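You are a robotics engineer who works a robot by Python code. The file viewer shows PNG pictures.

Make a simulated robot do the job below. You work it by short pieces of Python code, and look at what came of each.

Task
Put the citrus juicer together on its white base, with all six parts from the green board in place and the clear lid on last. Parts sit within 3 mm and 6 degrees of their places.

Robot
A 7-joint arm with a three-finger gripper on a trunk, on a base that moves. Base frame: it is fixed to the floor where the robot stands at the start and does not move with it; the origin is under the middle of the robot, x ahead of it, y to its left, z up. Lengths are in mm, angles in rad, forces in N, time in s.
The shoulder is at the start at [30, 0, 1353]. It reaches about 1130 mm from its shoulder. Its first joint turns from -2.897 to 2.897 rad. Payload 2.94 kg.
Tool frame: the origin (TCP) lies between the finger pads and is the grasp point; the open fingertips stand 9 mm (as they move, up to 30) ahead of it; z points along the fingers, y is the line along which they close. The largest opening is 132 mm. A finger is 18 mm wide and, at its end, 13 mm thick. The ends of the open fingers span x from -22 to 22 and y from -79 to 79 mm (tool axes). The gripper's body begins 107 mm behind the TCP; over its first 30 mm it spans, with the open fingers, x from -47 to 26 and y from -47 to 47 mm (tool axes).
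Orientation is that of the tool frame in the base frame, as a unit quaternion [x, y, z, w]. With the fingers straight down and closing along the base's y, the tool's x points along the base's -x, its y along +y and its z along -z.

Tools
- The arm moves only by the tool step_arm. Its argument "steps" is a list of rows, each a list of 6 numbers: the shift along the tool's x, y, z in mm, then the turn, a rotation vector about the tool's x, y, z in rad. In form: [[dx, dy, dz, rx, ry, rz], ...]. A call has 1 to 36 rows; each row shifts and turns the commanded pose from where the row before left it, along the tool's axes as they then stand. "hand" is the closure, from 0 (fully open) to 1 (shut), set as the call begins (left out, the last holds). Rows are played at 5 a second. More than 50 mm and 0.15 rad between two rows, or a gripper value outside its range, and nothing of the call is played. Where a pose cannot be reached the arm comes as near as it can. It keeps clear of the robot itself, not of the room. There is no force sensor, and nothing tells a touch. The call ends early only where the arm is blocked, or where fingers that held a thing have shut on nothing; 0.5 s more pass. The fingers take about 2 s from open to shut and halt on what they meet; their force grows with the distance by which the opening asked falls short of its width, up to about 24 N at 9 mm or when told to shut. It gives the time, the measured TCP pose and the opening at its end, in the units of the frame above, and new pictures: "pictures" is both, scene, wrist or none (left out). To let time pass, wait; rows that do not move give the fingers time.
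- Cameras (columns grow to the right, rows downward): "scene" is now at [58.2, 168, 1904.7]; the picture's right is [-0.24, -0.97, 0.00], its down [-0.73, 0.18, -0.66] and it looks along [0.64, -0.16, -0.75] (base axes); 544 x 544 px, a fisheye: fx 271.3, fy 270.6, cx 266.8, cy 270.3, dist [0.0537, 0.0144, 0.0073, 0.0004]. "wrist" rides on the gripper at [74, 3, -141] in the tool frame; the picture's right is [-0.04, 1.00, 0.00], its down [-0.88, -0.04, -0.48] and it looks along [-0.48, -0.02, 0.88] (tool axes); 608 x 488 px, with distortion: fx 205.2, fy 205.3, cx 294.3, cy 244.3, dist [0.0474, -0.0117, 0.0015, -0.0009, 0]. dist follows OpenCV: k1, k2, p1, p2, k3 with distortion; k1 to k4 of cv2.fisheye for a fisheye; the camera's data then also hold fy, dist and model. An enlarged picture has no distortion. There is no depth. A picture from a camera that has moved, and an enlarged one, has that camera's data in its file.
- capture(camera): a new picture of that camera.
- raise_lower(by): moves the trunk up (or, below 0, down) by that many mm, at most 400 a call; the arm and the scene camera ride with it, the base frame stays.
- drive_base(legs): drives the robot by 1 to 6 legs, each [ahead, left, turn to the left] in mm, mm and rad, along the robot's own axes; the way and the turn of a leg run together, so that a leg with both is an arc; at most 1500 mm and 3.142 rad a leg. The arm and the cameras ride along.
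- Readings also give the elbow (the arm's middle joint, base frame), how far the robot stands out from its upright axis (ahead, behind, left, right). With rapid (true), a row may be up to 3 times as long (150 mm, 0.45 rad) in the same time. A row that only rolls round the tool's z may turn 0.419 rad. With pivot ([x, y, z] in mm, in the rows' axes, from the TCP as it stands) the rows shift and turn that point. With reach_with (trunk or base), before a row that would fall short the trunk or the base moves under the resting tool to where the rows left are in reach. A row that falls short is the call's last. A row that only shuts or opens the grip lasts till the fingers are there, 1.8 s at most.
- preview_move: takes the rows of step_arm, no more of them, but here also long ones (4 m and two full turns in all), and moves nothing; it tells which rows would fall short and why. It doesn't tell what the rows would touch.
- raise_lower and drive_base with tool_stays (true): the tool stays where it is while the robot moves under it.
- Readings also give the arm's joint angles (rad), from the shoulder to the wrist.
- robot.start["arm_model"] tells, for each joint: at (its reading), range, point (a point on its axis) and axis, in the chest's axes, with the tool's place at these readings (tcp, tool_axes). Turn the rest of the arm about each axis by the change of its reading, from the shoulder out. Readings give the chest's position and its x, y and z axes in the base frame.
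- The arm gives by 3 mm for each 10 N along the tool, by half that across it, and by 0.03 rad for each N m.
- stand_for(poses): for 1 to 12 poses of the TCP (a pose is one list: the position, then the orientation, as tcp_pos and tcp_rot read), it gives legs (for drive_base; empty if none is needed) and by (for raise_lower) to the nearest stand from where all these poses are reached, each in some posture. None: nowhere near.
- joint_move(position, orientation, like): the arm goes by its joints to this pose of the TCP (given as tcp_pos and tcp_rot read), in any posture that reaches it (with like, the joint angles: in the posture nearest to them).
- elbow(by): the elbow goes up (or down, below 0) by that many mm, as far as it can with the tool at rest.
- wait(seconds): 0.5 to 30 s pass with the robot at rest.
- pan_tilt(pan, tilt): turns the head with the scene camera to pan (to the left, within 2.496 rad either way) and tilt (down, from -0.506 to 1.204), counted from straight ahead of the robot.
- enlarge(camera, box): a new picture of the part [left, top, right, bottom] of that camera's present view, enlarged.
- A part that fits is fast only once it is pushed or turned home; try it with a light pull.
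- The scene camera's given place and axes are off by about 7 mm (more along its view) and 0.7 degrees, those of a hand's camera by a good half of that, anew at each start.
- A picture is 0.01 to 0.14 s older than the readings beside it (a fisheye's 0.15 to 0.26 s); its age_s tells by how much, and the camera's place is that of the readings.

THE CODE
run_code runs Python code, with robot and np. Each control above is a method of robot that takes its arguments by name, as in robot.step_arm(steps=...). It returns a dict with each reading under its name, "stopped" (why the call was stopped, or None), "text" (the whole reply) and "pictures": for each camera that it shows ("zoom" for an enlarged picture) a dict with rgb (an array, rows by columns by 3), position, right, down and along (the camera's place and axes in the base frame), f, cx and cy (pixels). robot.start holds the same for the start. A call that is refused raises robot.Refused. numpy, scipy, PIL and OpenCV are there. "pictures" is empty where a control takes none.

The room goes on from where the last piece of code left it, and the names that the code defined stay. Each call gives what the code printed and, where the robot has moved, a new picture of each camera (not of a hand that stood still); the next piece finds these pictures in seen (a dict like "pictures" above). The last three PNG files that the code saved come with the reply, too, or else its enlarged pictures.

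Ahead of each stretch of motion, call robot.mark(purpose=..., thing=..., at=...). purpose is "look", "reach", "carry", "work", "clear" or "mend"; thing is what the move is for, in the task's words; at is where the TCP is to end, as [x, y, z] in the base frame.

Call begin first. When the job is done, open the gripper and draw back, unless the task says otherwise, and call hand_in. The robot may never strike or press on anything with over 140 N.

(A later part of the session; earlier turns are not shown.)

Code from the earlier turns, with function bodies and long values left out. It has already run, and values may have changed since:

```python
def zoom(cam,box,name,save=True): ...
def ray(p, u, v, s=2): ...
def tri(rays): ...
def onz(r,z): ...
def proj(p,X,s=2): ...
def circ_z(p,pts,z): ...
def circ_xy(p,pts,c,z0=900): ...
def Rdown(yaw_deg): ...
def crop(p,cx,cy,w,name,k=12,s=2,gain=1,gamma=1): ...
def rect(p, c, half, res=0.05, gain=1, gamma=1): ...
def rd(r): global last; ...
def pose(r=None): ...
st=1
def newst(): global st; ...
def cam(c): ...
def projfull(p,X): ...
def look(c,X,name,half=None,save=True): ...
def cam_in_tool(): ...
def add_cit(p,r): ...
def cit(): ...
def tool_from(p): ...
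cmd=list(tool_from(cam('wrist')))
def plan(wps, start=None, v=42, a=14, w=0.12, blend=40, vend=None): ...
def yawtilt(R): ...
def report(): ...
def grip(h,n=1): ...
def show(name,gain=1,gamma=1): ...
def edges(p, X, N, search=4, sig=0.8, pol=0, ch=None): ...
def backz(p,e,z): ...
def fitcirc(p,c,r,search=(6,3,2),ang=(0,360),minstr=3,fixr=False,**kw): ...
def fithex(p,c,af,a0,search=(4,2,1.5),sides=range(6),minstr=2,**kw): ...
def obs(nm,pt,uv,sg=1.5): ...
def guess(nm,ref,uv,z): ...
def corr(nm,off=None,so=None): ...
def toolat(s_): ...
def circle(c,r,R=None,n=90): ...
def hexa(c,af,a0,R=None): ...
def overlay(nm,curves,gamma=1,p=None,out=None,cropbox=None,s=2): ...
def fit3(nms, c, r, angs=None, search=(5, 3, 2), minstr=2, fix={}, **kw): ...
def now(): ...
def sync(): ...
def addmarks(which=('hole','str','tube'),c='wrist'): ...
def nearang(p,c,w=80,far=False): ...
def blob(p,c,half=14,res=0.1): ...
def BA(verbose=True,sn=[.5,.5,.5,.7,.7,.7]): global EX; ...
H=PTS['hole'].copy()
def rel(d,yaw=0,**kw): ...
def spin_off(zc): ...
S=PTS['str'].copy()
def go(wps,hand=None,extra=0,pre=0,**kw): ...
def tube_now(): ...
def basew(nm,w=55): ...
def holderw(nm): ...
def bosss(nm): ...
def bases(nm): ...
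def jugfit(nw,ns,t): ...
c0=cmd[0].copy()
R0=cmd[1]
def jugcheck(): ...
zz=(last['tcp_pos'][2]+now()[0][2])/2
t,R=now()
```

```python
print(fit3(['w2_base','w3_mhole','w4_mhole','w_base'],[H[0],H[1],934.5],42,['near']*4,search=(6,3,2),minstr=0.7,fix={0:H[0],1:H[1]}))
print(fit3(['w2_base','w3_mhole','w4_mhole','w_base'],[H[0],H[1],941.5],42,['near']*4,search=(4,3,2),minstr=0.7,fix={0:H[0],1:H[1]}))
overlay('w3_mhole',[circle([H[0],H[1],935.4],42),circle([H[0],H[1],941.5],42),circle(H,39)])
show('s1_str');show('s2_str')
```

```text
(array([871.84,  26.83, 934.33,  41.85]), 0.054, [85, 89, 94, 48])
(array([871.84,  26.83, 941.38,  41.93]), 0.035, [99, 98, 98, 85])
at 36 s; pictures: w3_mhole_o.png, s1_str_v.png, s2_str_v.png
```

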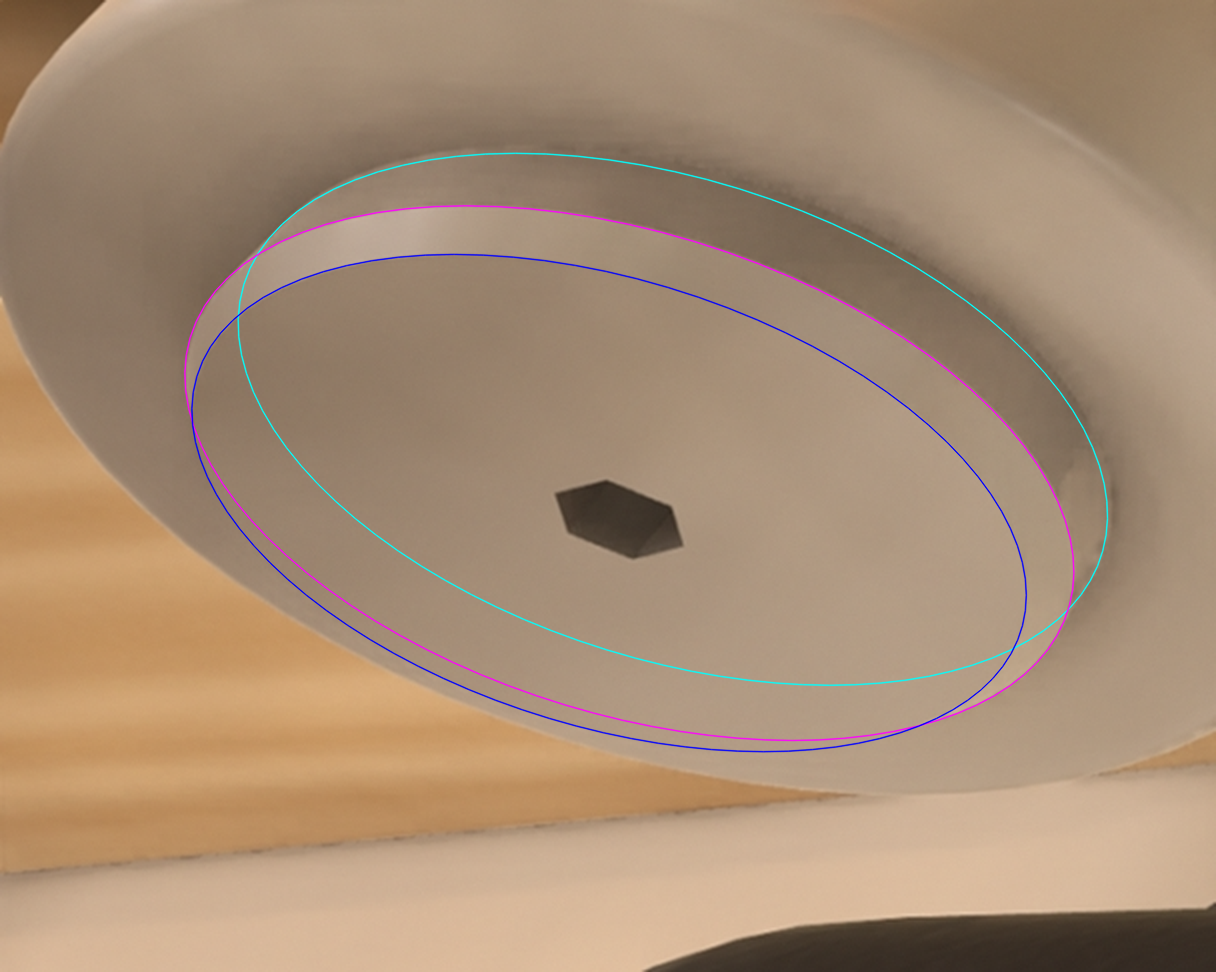

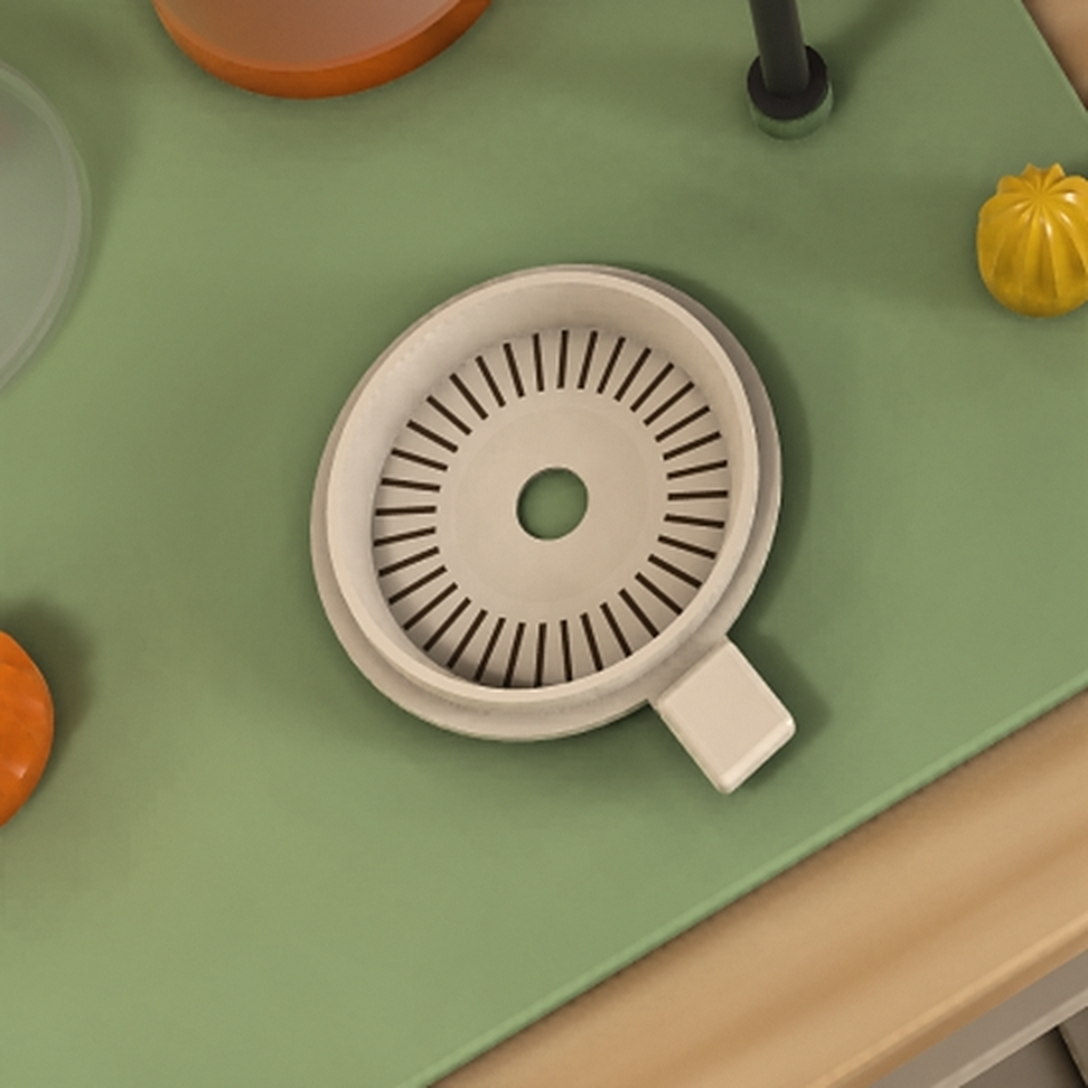

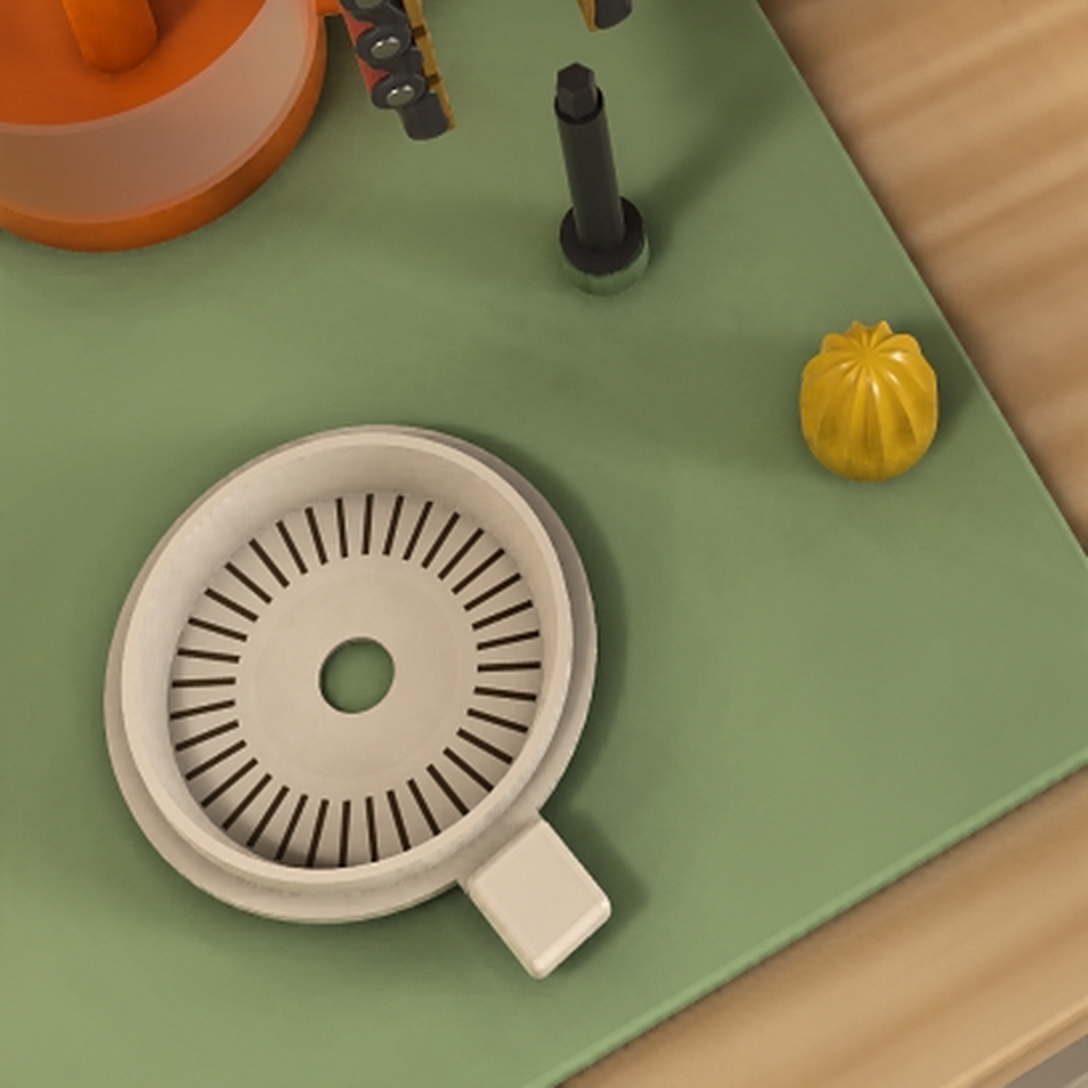

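```python
q=corr('s2_str');p=corr('w1_str')
TC=[]
for a,b in [((467,879),(716,192)),((542,819),(562,266)),((610,905),(558,116)),((538,972),(708,40))]:
    x=tri([ray(q,*a),ray(p,*b)]);TC.append(x[0]);print(x,np.linalg.norm(x[0][:2]-S[:2]))
TC=np.array(TC);d=TC.mean(0)-S;print(TC.mean(0),np.degrees(np.arctan2(d[1],d[0]))%360,np.hypot(*d[:2]),np.linalg.norm(TC[0]-TC[1]),np.linalg.norm(TC[1]-TC[2]))
print('tab bottom',circ_xy(p,[(517,128),(528,266)],S))
robot.mark(purpose='clear',thing='jug',at=[871,26,1100])
rel([0,0.5,4.5],hand=0.68,extra=3)
if last['gripper_width']>35:
    rel([0,0,106],a=12,v=32)
look('wrist',H+[0,0,60],'jug',half=70);look('scene',H+[0,0,40],'jug');look('wrist',H+[0,0,80],'sp',save=False);
```

```text
(array([498.89, 284.93, 904.39]), [0.24, 0.24]) 70.54467965231711
(array([510.14, 263.61, 902.04]), [0.17, 0.17]) 71.24554342716645
(array([484.45, 249.58, 903.28]), [0.34, 0.34]) 100.16068082832143
(array([472.97, 270.55, 904.15]), [0.96, 0.96]) 99.90998589868772
[491.61 267.17 903.46] 209.39426854015434 84.59118696849998 24.217448357500995 29.295062845495448
tab bottom (array([1381.62,  514.26]), np.float64(0.0))
5 rows
st 18 t 37.2 stopped None | read [871.2, 25.5, 994.8] | cam-tcp [870.54  26.69 993.87] [14.75 -0.12 -0.29] | cmd [871.2  25.7 994. ] [15.  0.  0.] | w 42.6
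6 rows
st 19 t 38.8 stopped None | read [871.3, 25.3, 1100.5] | cam-tcp [ 871.76   26.86 1100.44] [14.86 -0.11 -0.21] | cmd [ 871.2   25.7 1100. ] [15.  0.  0.] | w 42.6
at 39 s; pictures: scene, wrist, w19_jug.png, s19_jug.png
```

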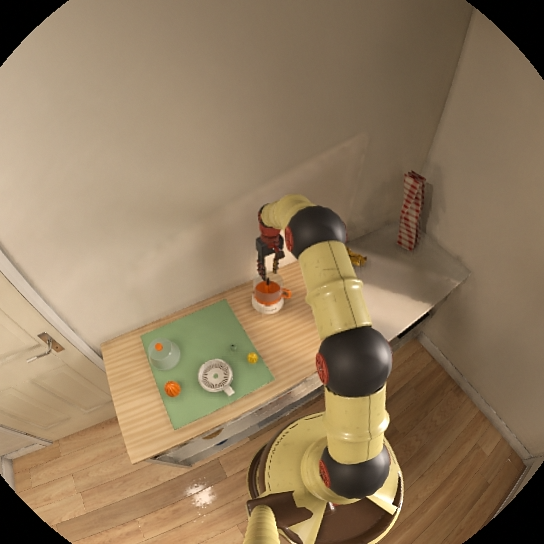

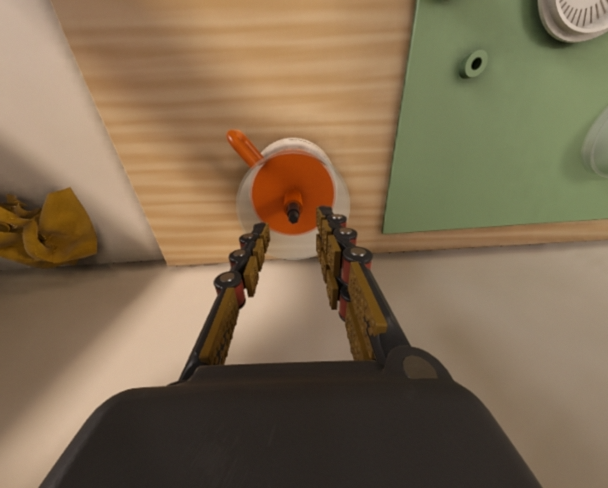

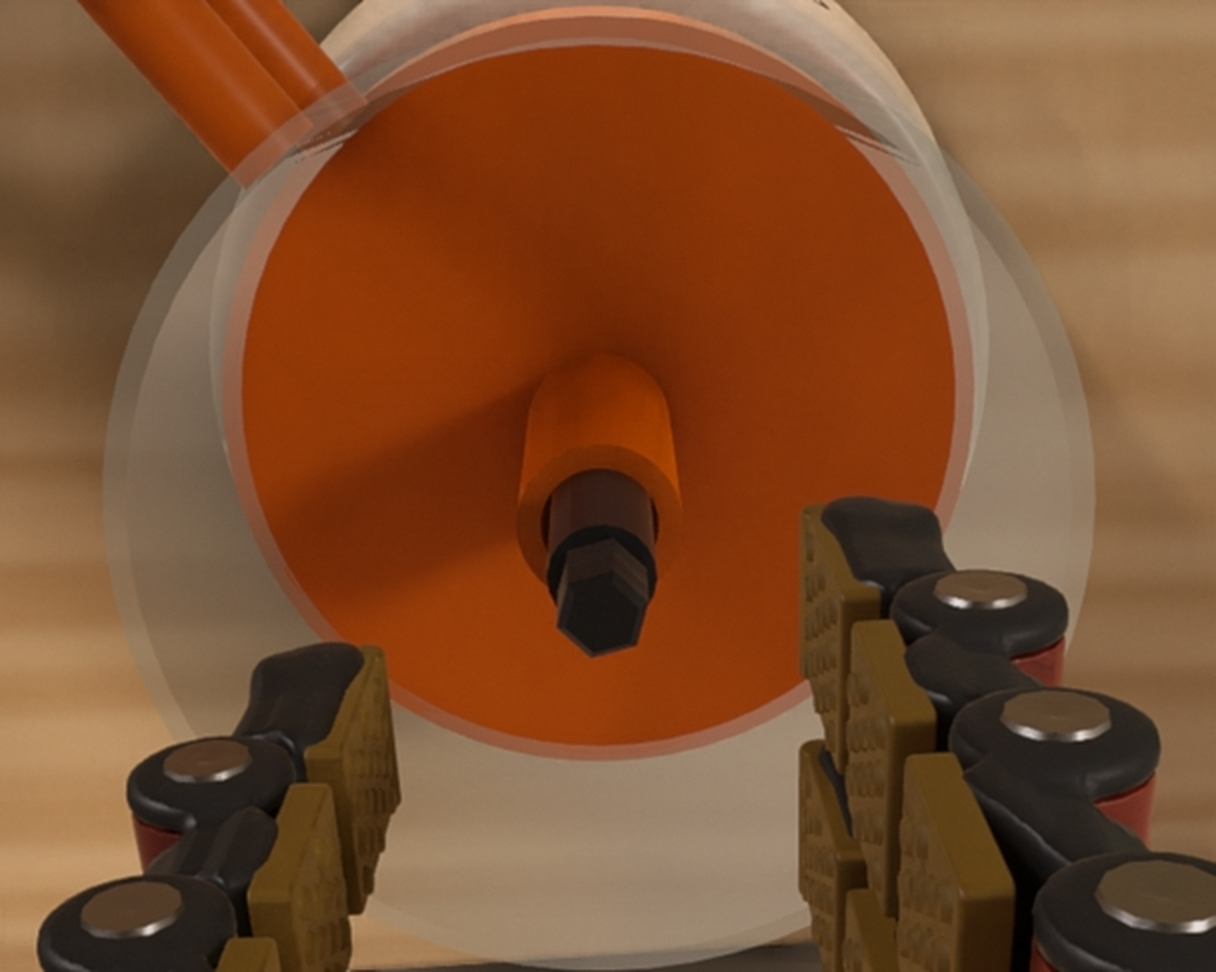

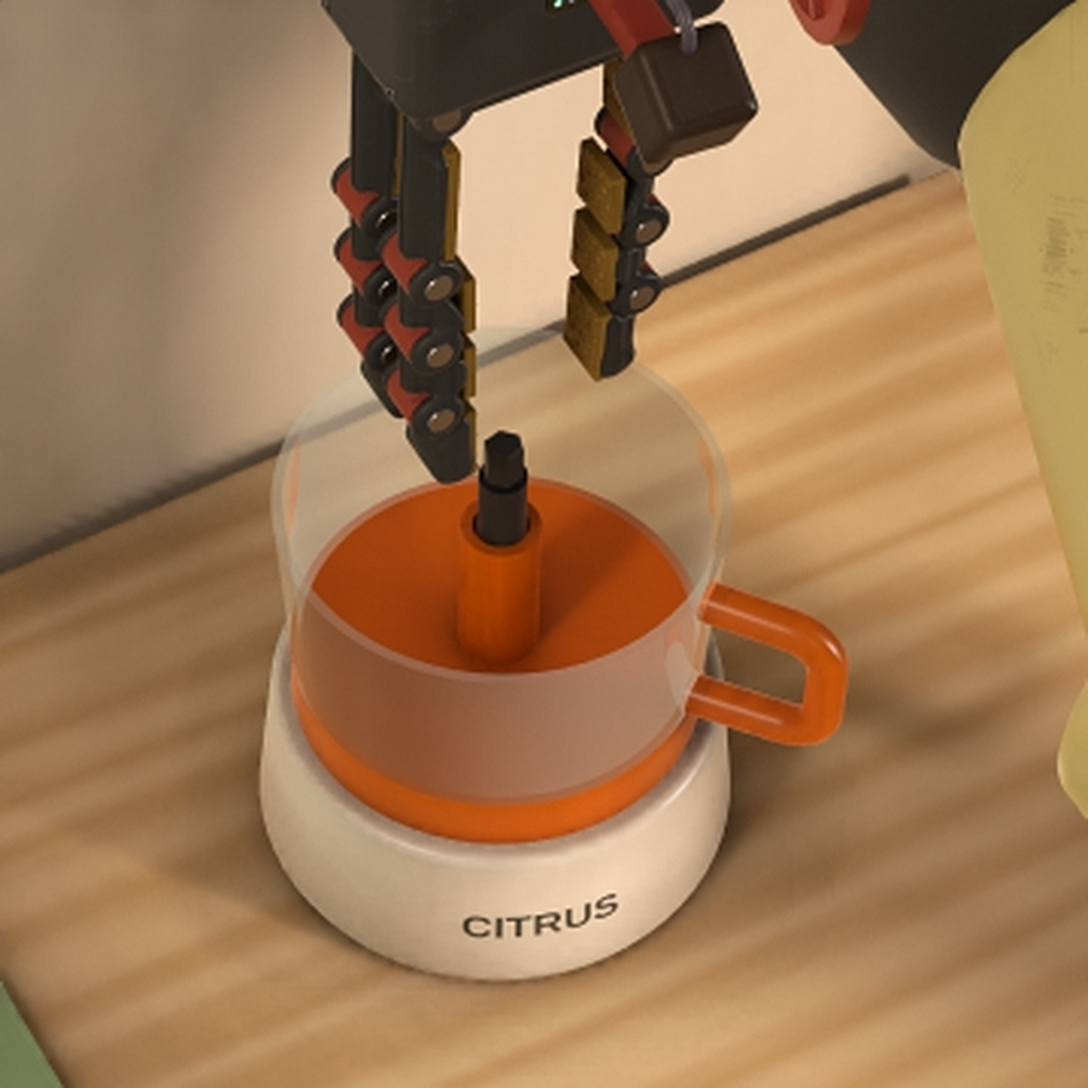

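```python
print('rim out',fit3(['w19_jug','s19_jug'],[871.5,27,1017],64.6,[nearang(corr('w19_jug'),H,125,True),nearang(corr('s19_jug'),H,100,True)],search=(5,2,1.5),minstr=1))
print('rim in',fit3(['w19_jug','s19_jug'],[871.5,27,1017],61.6,[nearang(corr('w19_jug'),H,110),nearang(corr('s19_jug'),H,60)],search=(4,2,1.5),minstr=1))
print('floor',fit3(['w19_jug','s19_jug'],[871.5,27,953],58,[(0,360),nearang(corr('s19_jug'),H,60,True)],search=(4,2,1.5),minstr=1))
p=corr('w19_jug');q=corr('s19_jug')
print('spindle top',tri([ray(p,602,616),ray(q,504,443)]))
hh=backz(p,[(138,0),(272,150)],1001);d=hh-H;print('handle dir',np.degrees(np.arctan2(d[:,1],d[:,0]))%360)
a=np.radians(209.4);G=np.r_[S[:2]+90*np.array([np.cos(a),np.sin(a)]),921];print(G)
robot.mark(purpose='reach',thing='strainer',at=[float(v) for v in G])
sync()
go([([560,215,1070],Rdown(27)),([G[0],G[1],1010],Rdown(29.4)),([G[0],G[1],958],Rdown(29.4))],blend=40,a=12,v=40,vend=7,hand=0.64)
t,R=now();look('wrist',TC.mean(0),'tab',half=50);look('wrist',S,'str',half=80);look('wrist',[606,154,900],'yc',save=False);look('wrist',[540,480,910],'oc',half=60,save=False);
```

```text
rim out (array([ 871.6 ,   27.39, 1017.88,   64.39]), 0.109, [73, 83])
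rim in (array([ 871.99,   27.03, 1015.86,   61.39]), 0.102, [65, 98])
floor (array([871.6 ,  27.21, 955.32,  57.31]), 0.096, [87, 91])
spindle top (array([ 870.27,   27.31, 1042.57]), [0.29, 0.29])
handle dir [232.66 232.59]
[486.9 264.5 921. ]
18 rows
st 20 t 42.8 stopped None | read [484.0, 263.2, 959.1] | cam-tcp [484.28 264.25 958.43] [29.69 -0.09  0.08] | cmd [486.9 264.5 958. ] [29.4  0.   0. ] | w 47.3
at 43 s; pictures: scene, wrist, w20_tab.png, w20_str.png
```

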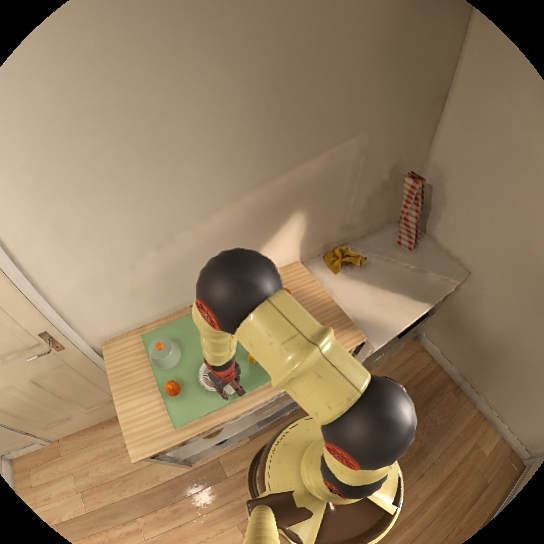

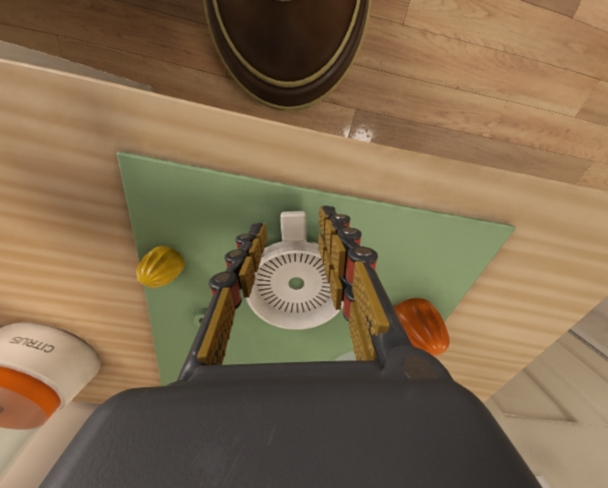

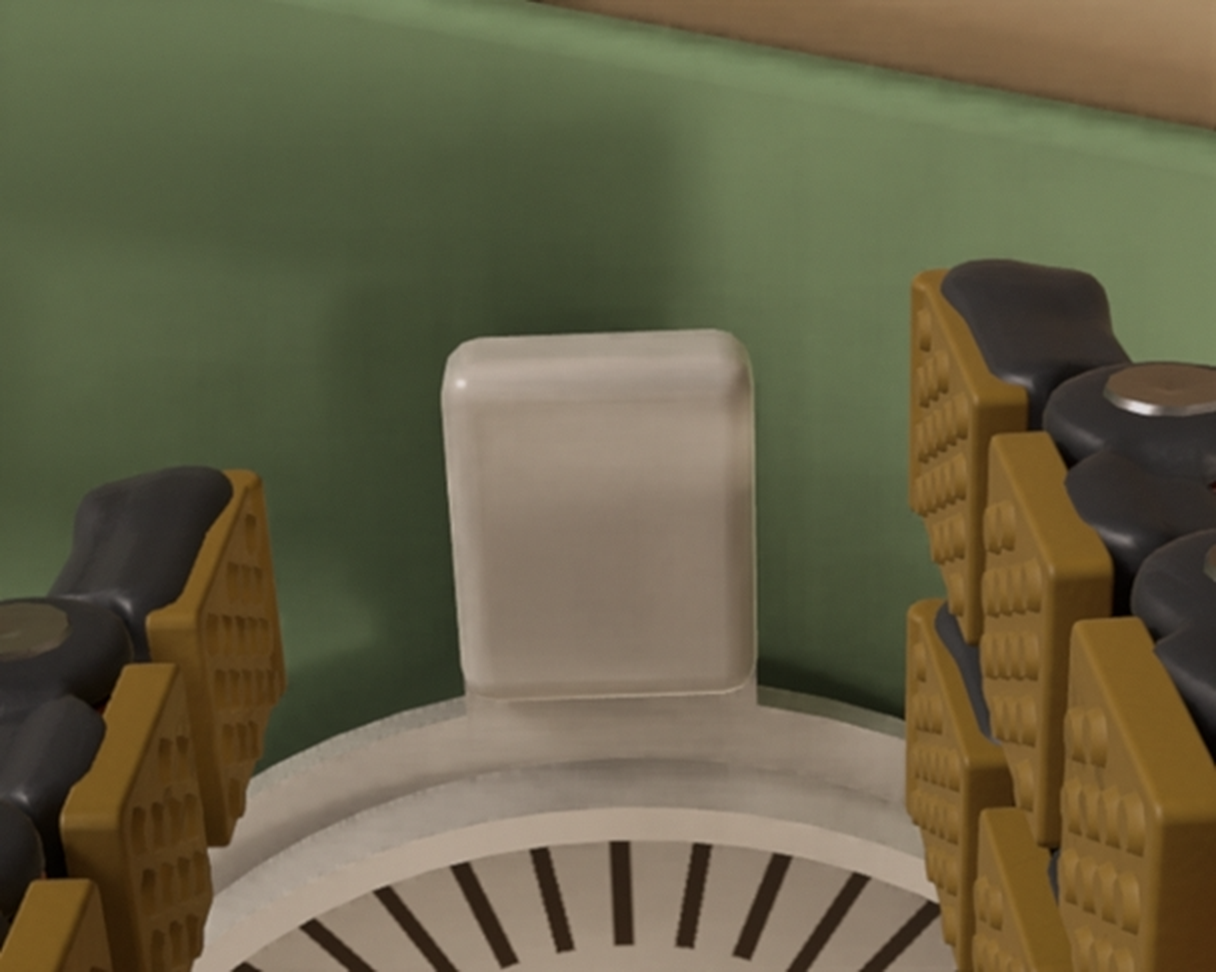

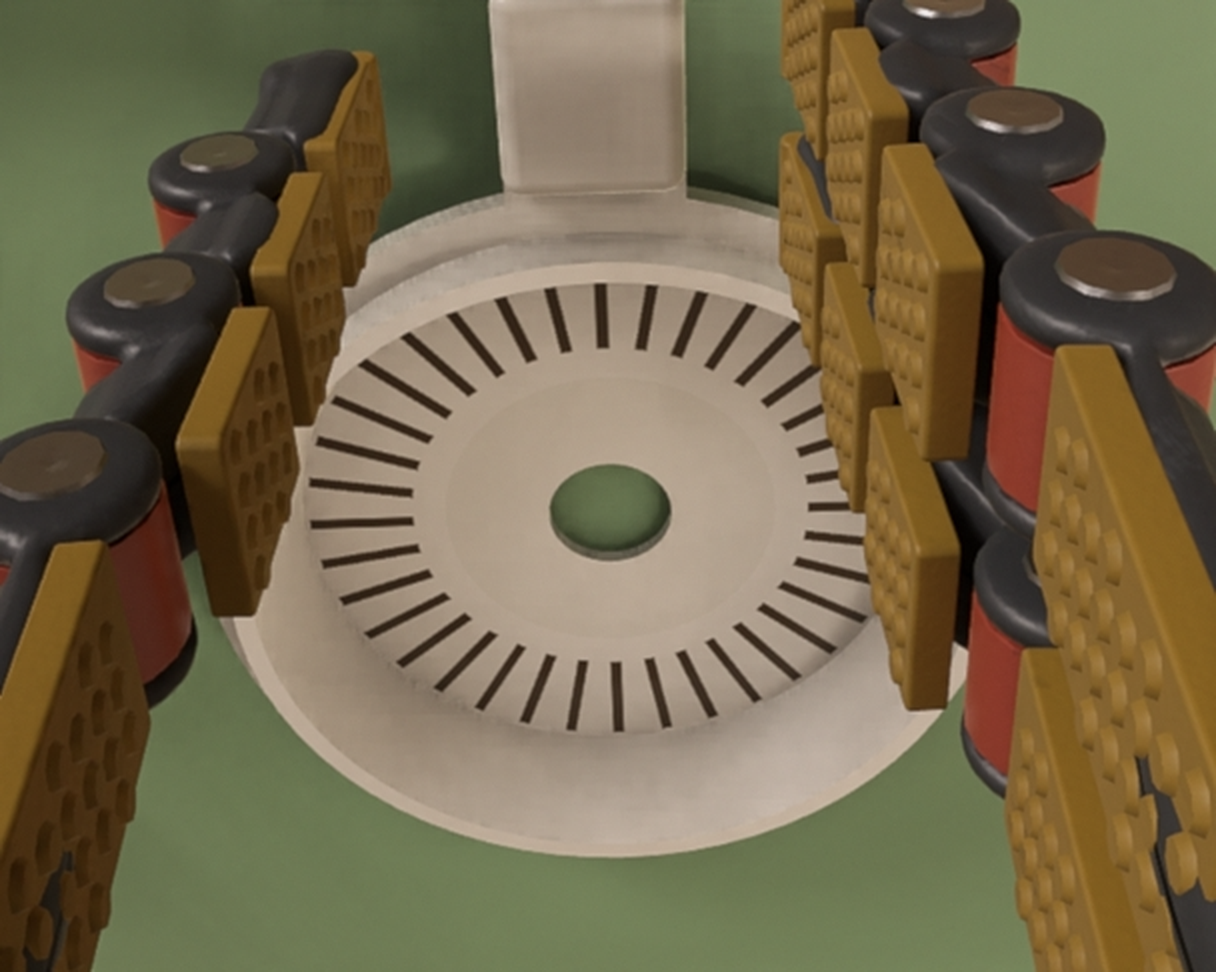

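```python
t,R=now();p=corr('w20_tab')
E=backz(p,[(442,400),(463,670),(753,380),(757,660)],902);print(R.inv().apply(E-t))
p=corr('w20_str');f=fitcirc(p,backz(p,[(611,512)],S[2])[0],10.4,ang=nearang(p,S,100));print(f,R.inv().apply(f[0]-t))
S1=f[0];d=E.mean(0)-S1;a=np.arctan2(d[1],d[0]);yaw=np.degrees(a)%360-180;print(yaw)
G=np.r_[S1[:2]+90.3*np.array([np.cos(a),np.sin(a)]),921];print(G)
sync()
go([([G[0],G[1],940],Rdown(yaw)),(G,Rdown(yaw))],a=7,v=16,blend=8,vend=5)
t,R=now();look('wrist',t+R.apply([-25,0,25]),'tab',half=66)
p=corr(f'w{st}_tab');f=fitcirc(p,S1,10.4,ang=nearang(p,S,100),search=(10,4,2));print(f,R.inv().apply(f[0]-t))
```

```text
[[  4.79 -12.17  56.45]
 [-20.55 -12.27  56.47]
 [  5.38  13.88  56.4 ]
 [-20.74  13.75  56.42]]
(array([563.88, 309.69, 889.37]), 10.32, 0.02, 120) [-91.61   0.19  69.13]
29.253499897150164
[485.1  265.56 921.  ]
5 rows
st 21 t 44.2 stopped None | read [485.4, 264.8, 921.4] | cam-tcp [485.69 264.88 920.98] [29.16 -0.05  0.14] | cmd [485.1  265.56 921.  ] [29.25  0.    0.  ] | w 47.3
(array([565.22, 309.06, 889.37]), 10.36, 0.02, 117) [-90.98  -0.09  31.58]
at 44 s; pictures: scene, wrist, w21_tab.png
```

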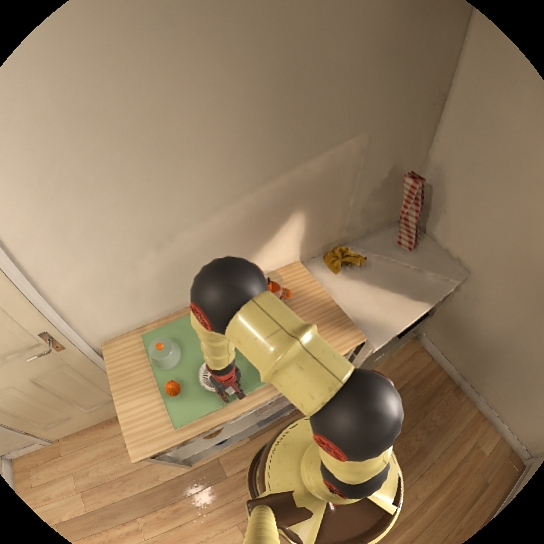

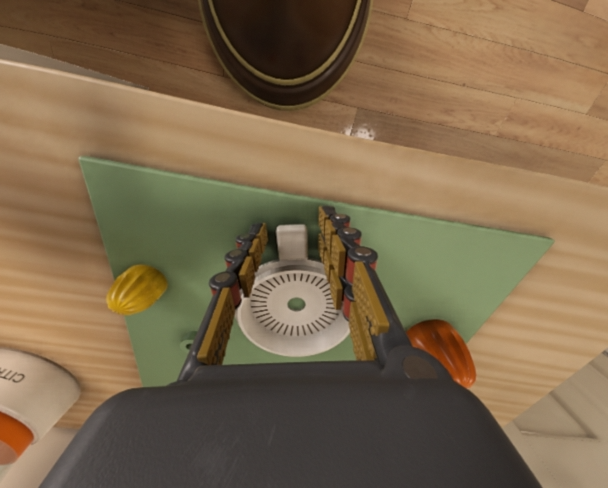

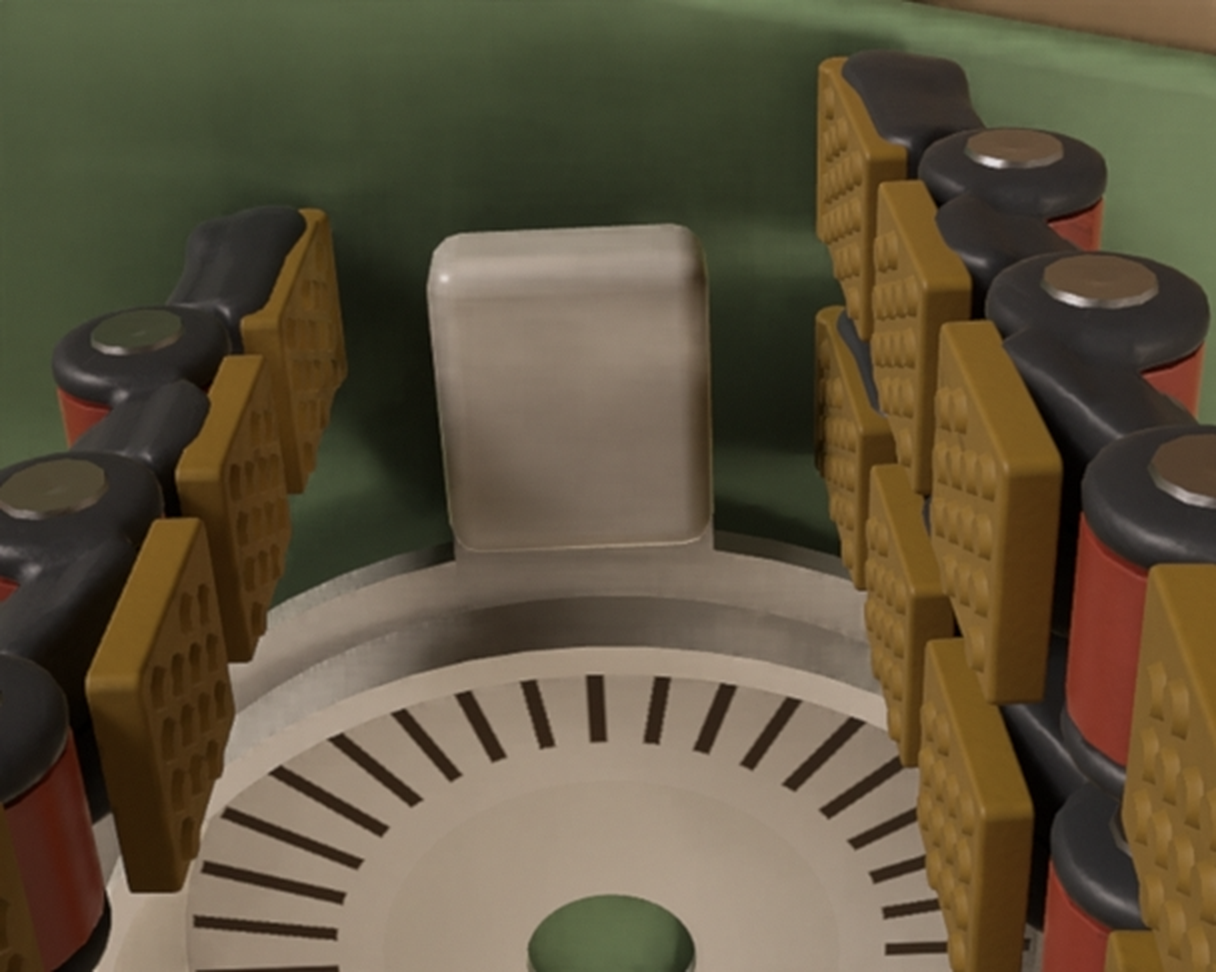

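```python
look('wrist',t+R.apply([-85,0,25]),'str',half=66,save=False)
grip(1.0)
def strfit(save=True):
    t,R=now();look('wrist',t+R.apply([-75,0,25]),'str',half=80,save=save);look('wrist',t+R.apply([-91,0,45]),'hole',half=48,save=False)
    p=corr(f'w{st}_hole');c=t+R.apply([-91,0,31.6]);f=fitcirc(p,c,10.4,ang=nearang(p,c,100),search=(20,6,2));print('hole',f,R.inv().apply(f[0]-t))
    p=corr(f'w{st}_str');c=t+R.apply([-91,0,11.3]);g=fitcirc(p,c,57.4,ang=nearang(p,c,11),search=(6,4,2),fixr=True);print('rim in near',g,R.inv().apply(g[0]-t))
    g=fitcirc(p,c,60.6,ang=nearang(p,c,30,True),search=(6,4,2),fixr=True);print('rim out far',g,R.inv().apply(g[0]-t))
    return f
f=strfit();t,R=now();look('wrist',t+R.apply([-10,0,25]),'tab',half=50);
```

```text
st 22 t 45.3 stopped None | read [486.2, 265.1, 921.4] | cam-tcp [485.4  264.21 922.15] [29.14  0.04 -0.23] | cmd [485.1  265.56 921.  ] [29.25  0.    0.  ] | w 25.9
hole (array([564.63, 307.96, 890.68]), 10.43, 0.01, 120) [-90.46  -0.49  31.6 ]
rim in near (array([564.34, 307.88, 910.98]), 57.4, 0.02, 120) [-90.19  -0.34  11.3 ]
rim out far (array([564.49, 307.79, 910.98]), 60.6, 0.03, 120) [-90.28  -0.49  11.3 ]
at 45 s; pictures: scene, wrist, w22_str.png, w22_tab.png
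```

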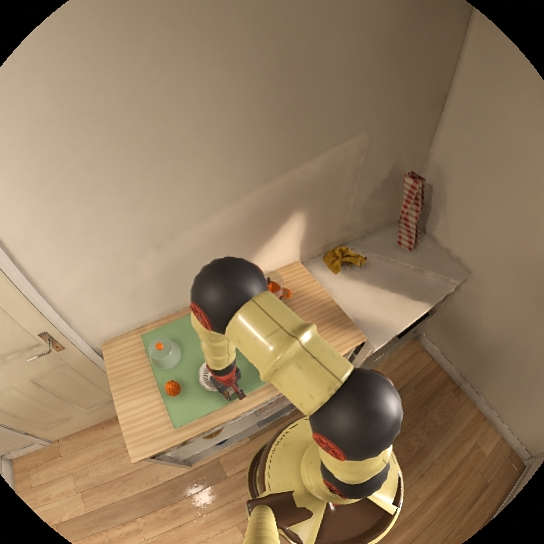

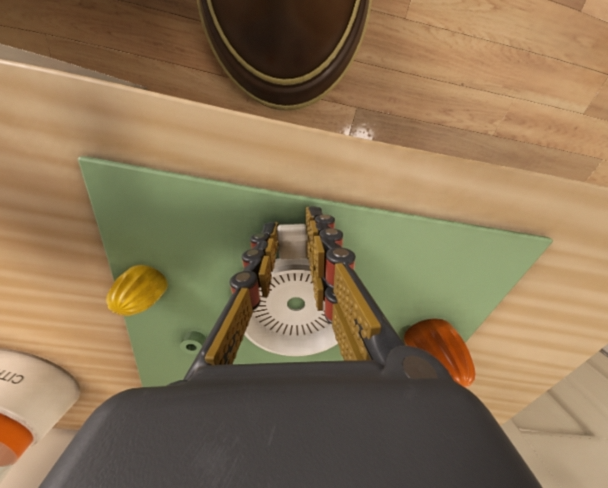

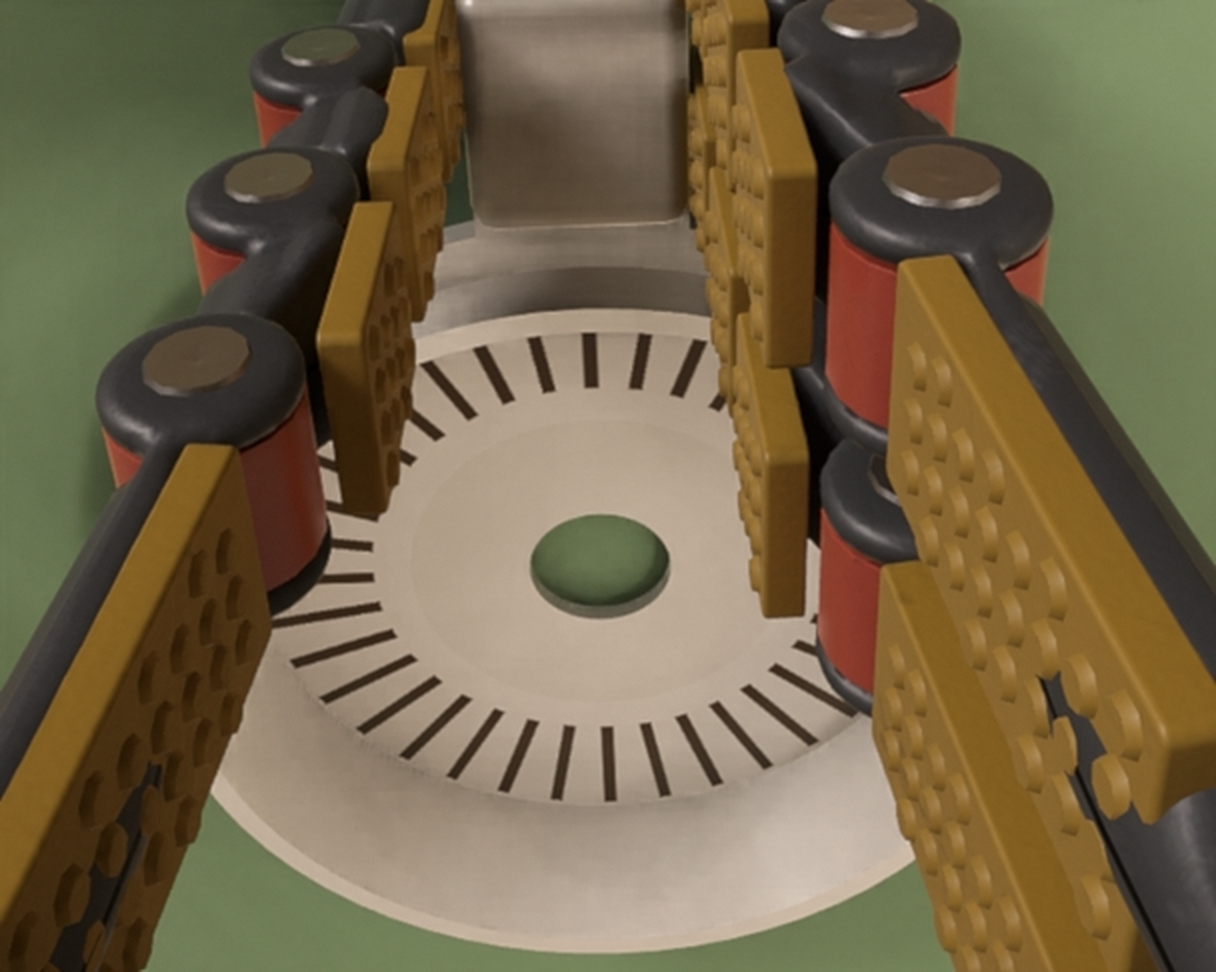

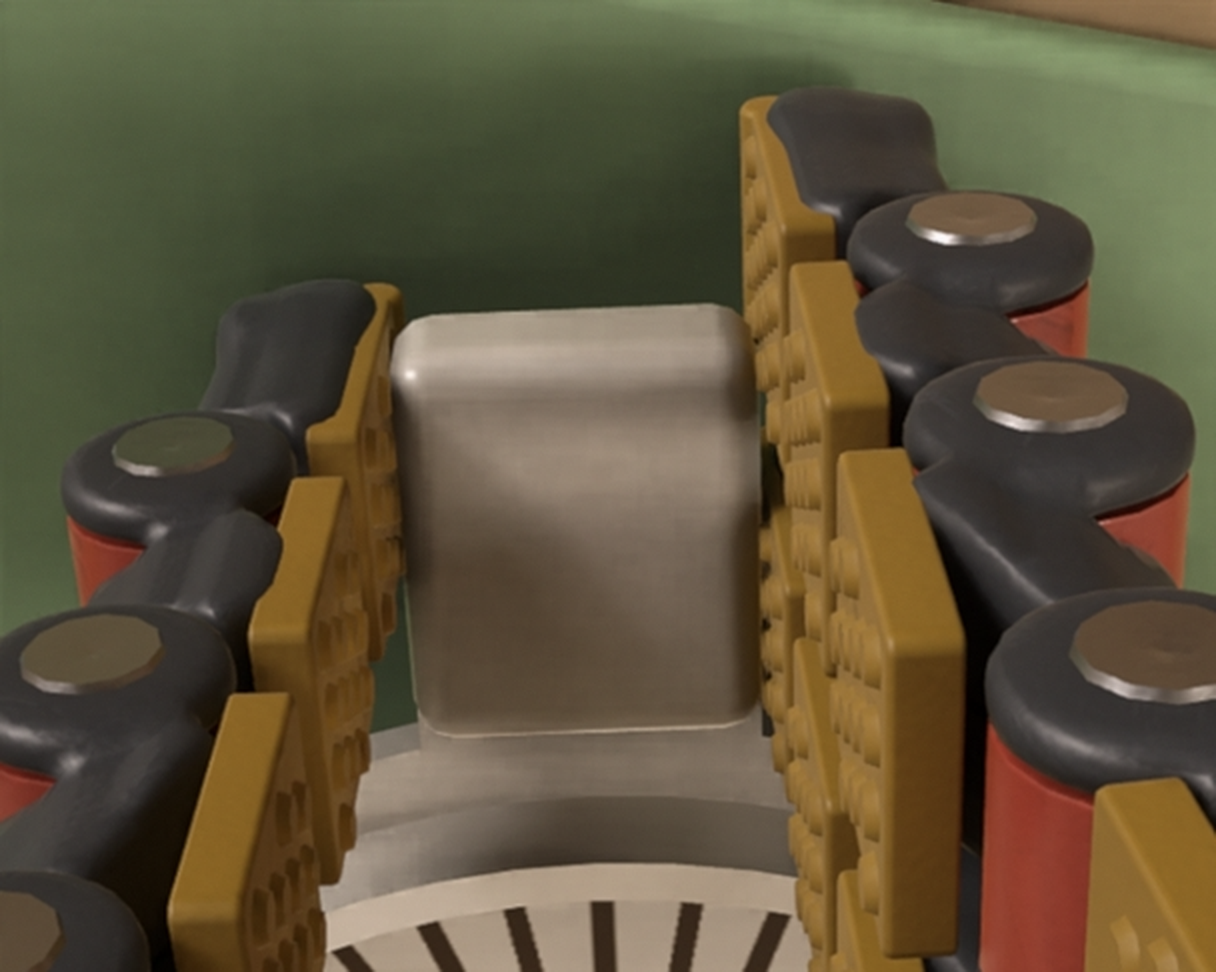

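```python
C=np.array([871.5,27.1]);yaw=52.6
D=C-91*np.array([np.cos(np.radians(yaw)),np.sin(np.radians(yaw))])
robot.mark(purpose='carry',thing='strainer',at=[float(D[0]),float(D[1]),1040])
rel([0,0,30],a=7,v=16)
f=strfit(False);t,R=now();o=R.inv().apply(f[0]-t)
if abs(o[0]+90.5)<2.5 and f[2]<0.05:
    go([([cmd[0][0]+15,cmd[0][1]-15,1040],Rdown(31)),([D[0]-150,D[1]+140,1125],Rdown(43)),([D[0],D[1],1108],Rdown(yaw))],blend=60,a=8,v=34,vend=6)
    f=strfit();look('scene',H+[0,0,90],'str',half=42)
```

```text
5 rows
st 23 t 46.7 stopped None | read [485.2, 265.3, 950.6] | cam-tcp [485.53 264.92 951.11] [29.16  0.14 -0.06] | cmd [485.1  265.56 951.  ] [29.25  0.    0.  ] | w 25.9
hole (array([564.76, 308.66, 919.35]), 10.43, 0.01, 119) [-90.56  -0.48  31.6 ]
rim in near (array([564.53, 308.74, 939.65]), 57.4, 0.02, 120) [-90.37  -0.26  11.3 ]
rim out far (array([564.46, 308.24, 939.65]), 60.6, 0.03, 120) [-90.06  -0.66  11.3 ]
21 rows
st 24 t 51.4 stopped None | read [815.3, -48.2, 1107.6] | cam-tcp [ 815.38  -48.17 1106.8 ] [52.31  0.25 -0.24] | cmd [ 816.23  -45.19 1108.  ] [52.6  0.   0. ] | w 25.9
hole (array([ 870.91,   23.18, 1075.26]), 10.42, 0.02, 113) [-90.39  -0.51  31.6 ]
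rim in near (array([ 870.91,   22.95, 1095.56]), 57.4, 0.03, 107) [-90.22  -0.53  11.3 ]
rim out far (array([ 870.72,   22.91, 1095.56]), 60.6, 0.05, 120) [-90.07  -0.4   11.3 ]
at 51 s; pictures: scene, wrist, w24_str.png, s24_str.png
```

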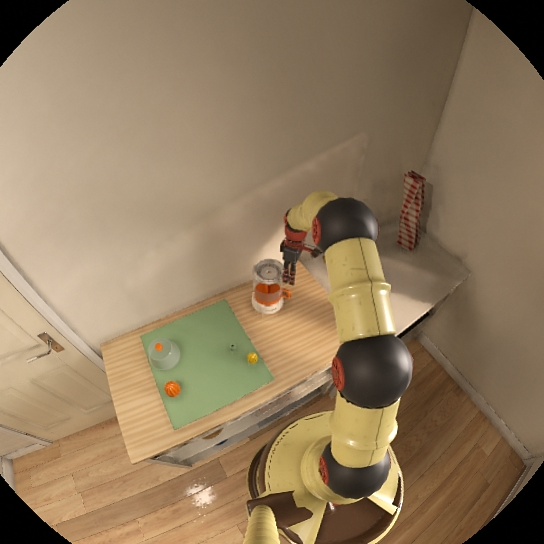

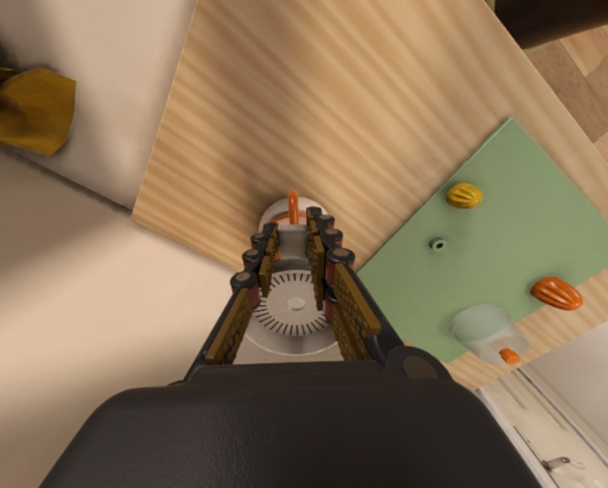

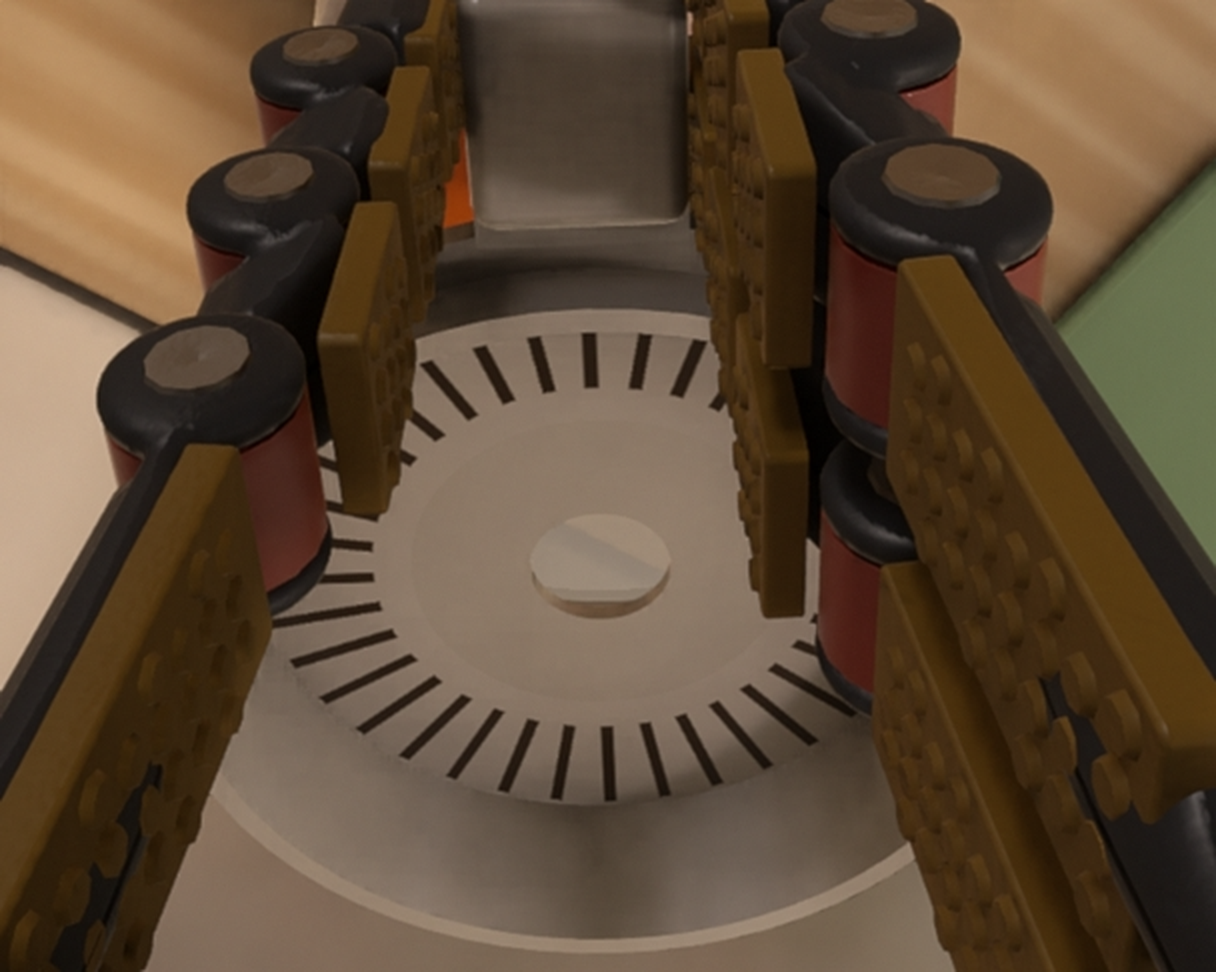

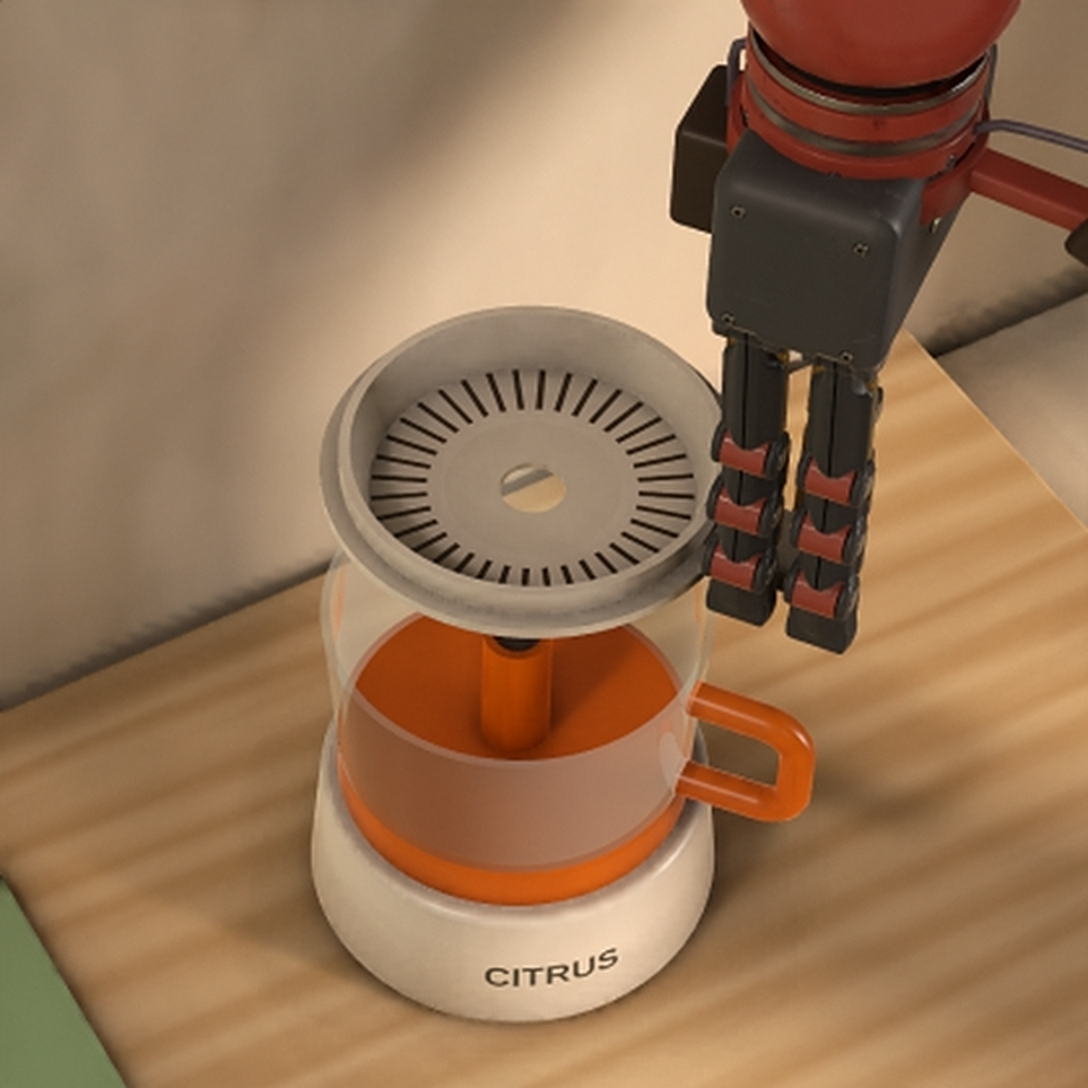

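```python
q=corr('s24_str');g=fitcirc(q,backz(q,[(533,488)],f[0][2])[0],10.4,minstr=1);print(g,bases('s24_str'))
look('wrist',H+[-30,-40,-40],'base',save=False);bw=basew('w24_base',50);print(bw)
x=tri([ray(q,*proj(q,g[0])[0]),ray(corr('w24_hole'),*proj(corr('w24_hole'),f[0])[0])]);print(x)
d=np.array([871.4,27.1])-(x[0][:2]);print(d)
if np.abs(d).max()<6:
    c0=cmd[0].copy();R0=cmd[1]
    go([(c0+[d[0],d[1],-18],R0),(c0+[d[0],d[1],-40],R0)],a=5,v=12,blend=6,vend=4)
    f=strfit(False);look('scene',H+[0,0,60],'str');show(f'w{st}_hole')
```

```text
(array([ 871.32,   23.37, 1075.26]), 9.64, 0.18, 116) (array([871.09,  26.92, 882.3 ]), 71.78, 0.08, 120)
(array([870.63,  26.17, 882.3 ]), 71.78, 0.02, 107)
(array([ 871.15,   23.35, 1075.16]), [0.15, 0.15])
[0.25 3.75]
6 rows
st 25 t 53.1 stopped None | read [816.2, -44.8, 1065.7] | cam-tcp [ 815.82  -44.58 1067.24] [52.25  0.26 -0.26] | cmd [ 816.48  -41.44 1068.  ] [52.6  0.   0. ] | w 25.9
hole (array([ 871.51,   26.85, 1035.72]), 10.45, 0.05, 111) [-90.55  -0.5   31.6 ]
rim in near (array([ 871.37,   26.6 , 1056.02]), 57.4, 0.03, 111) [-90.28  -0.42  11.3 ]
rim out far (array([ 871.26,   26.55, 1056.02]), 60.6, 0.04, 120) [-90.18  -0.36  11.3 ]
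at 53 s; pictures: scene, wrist, s25_str.png, w25_hole_v.png
```

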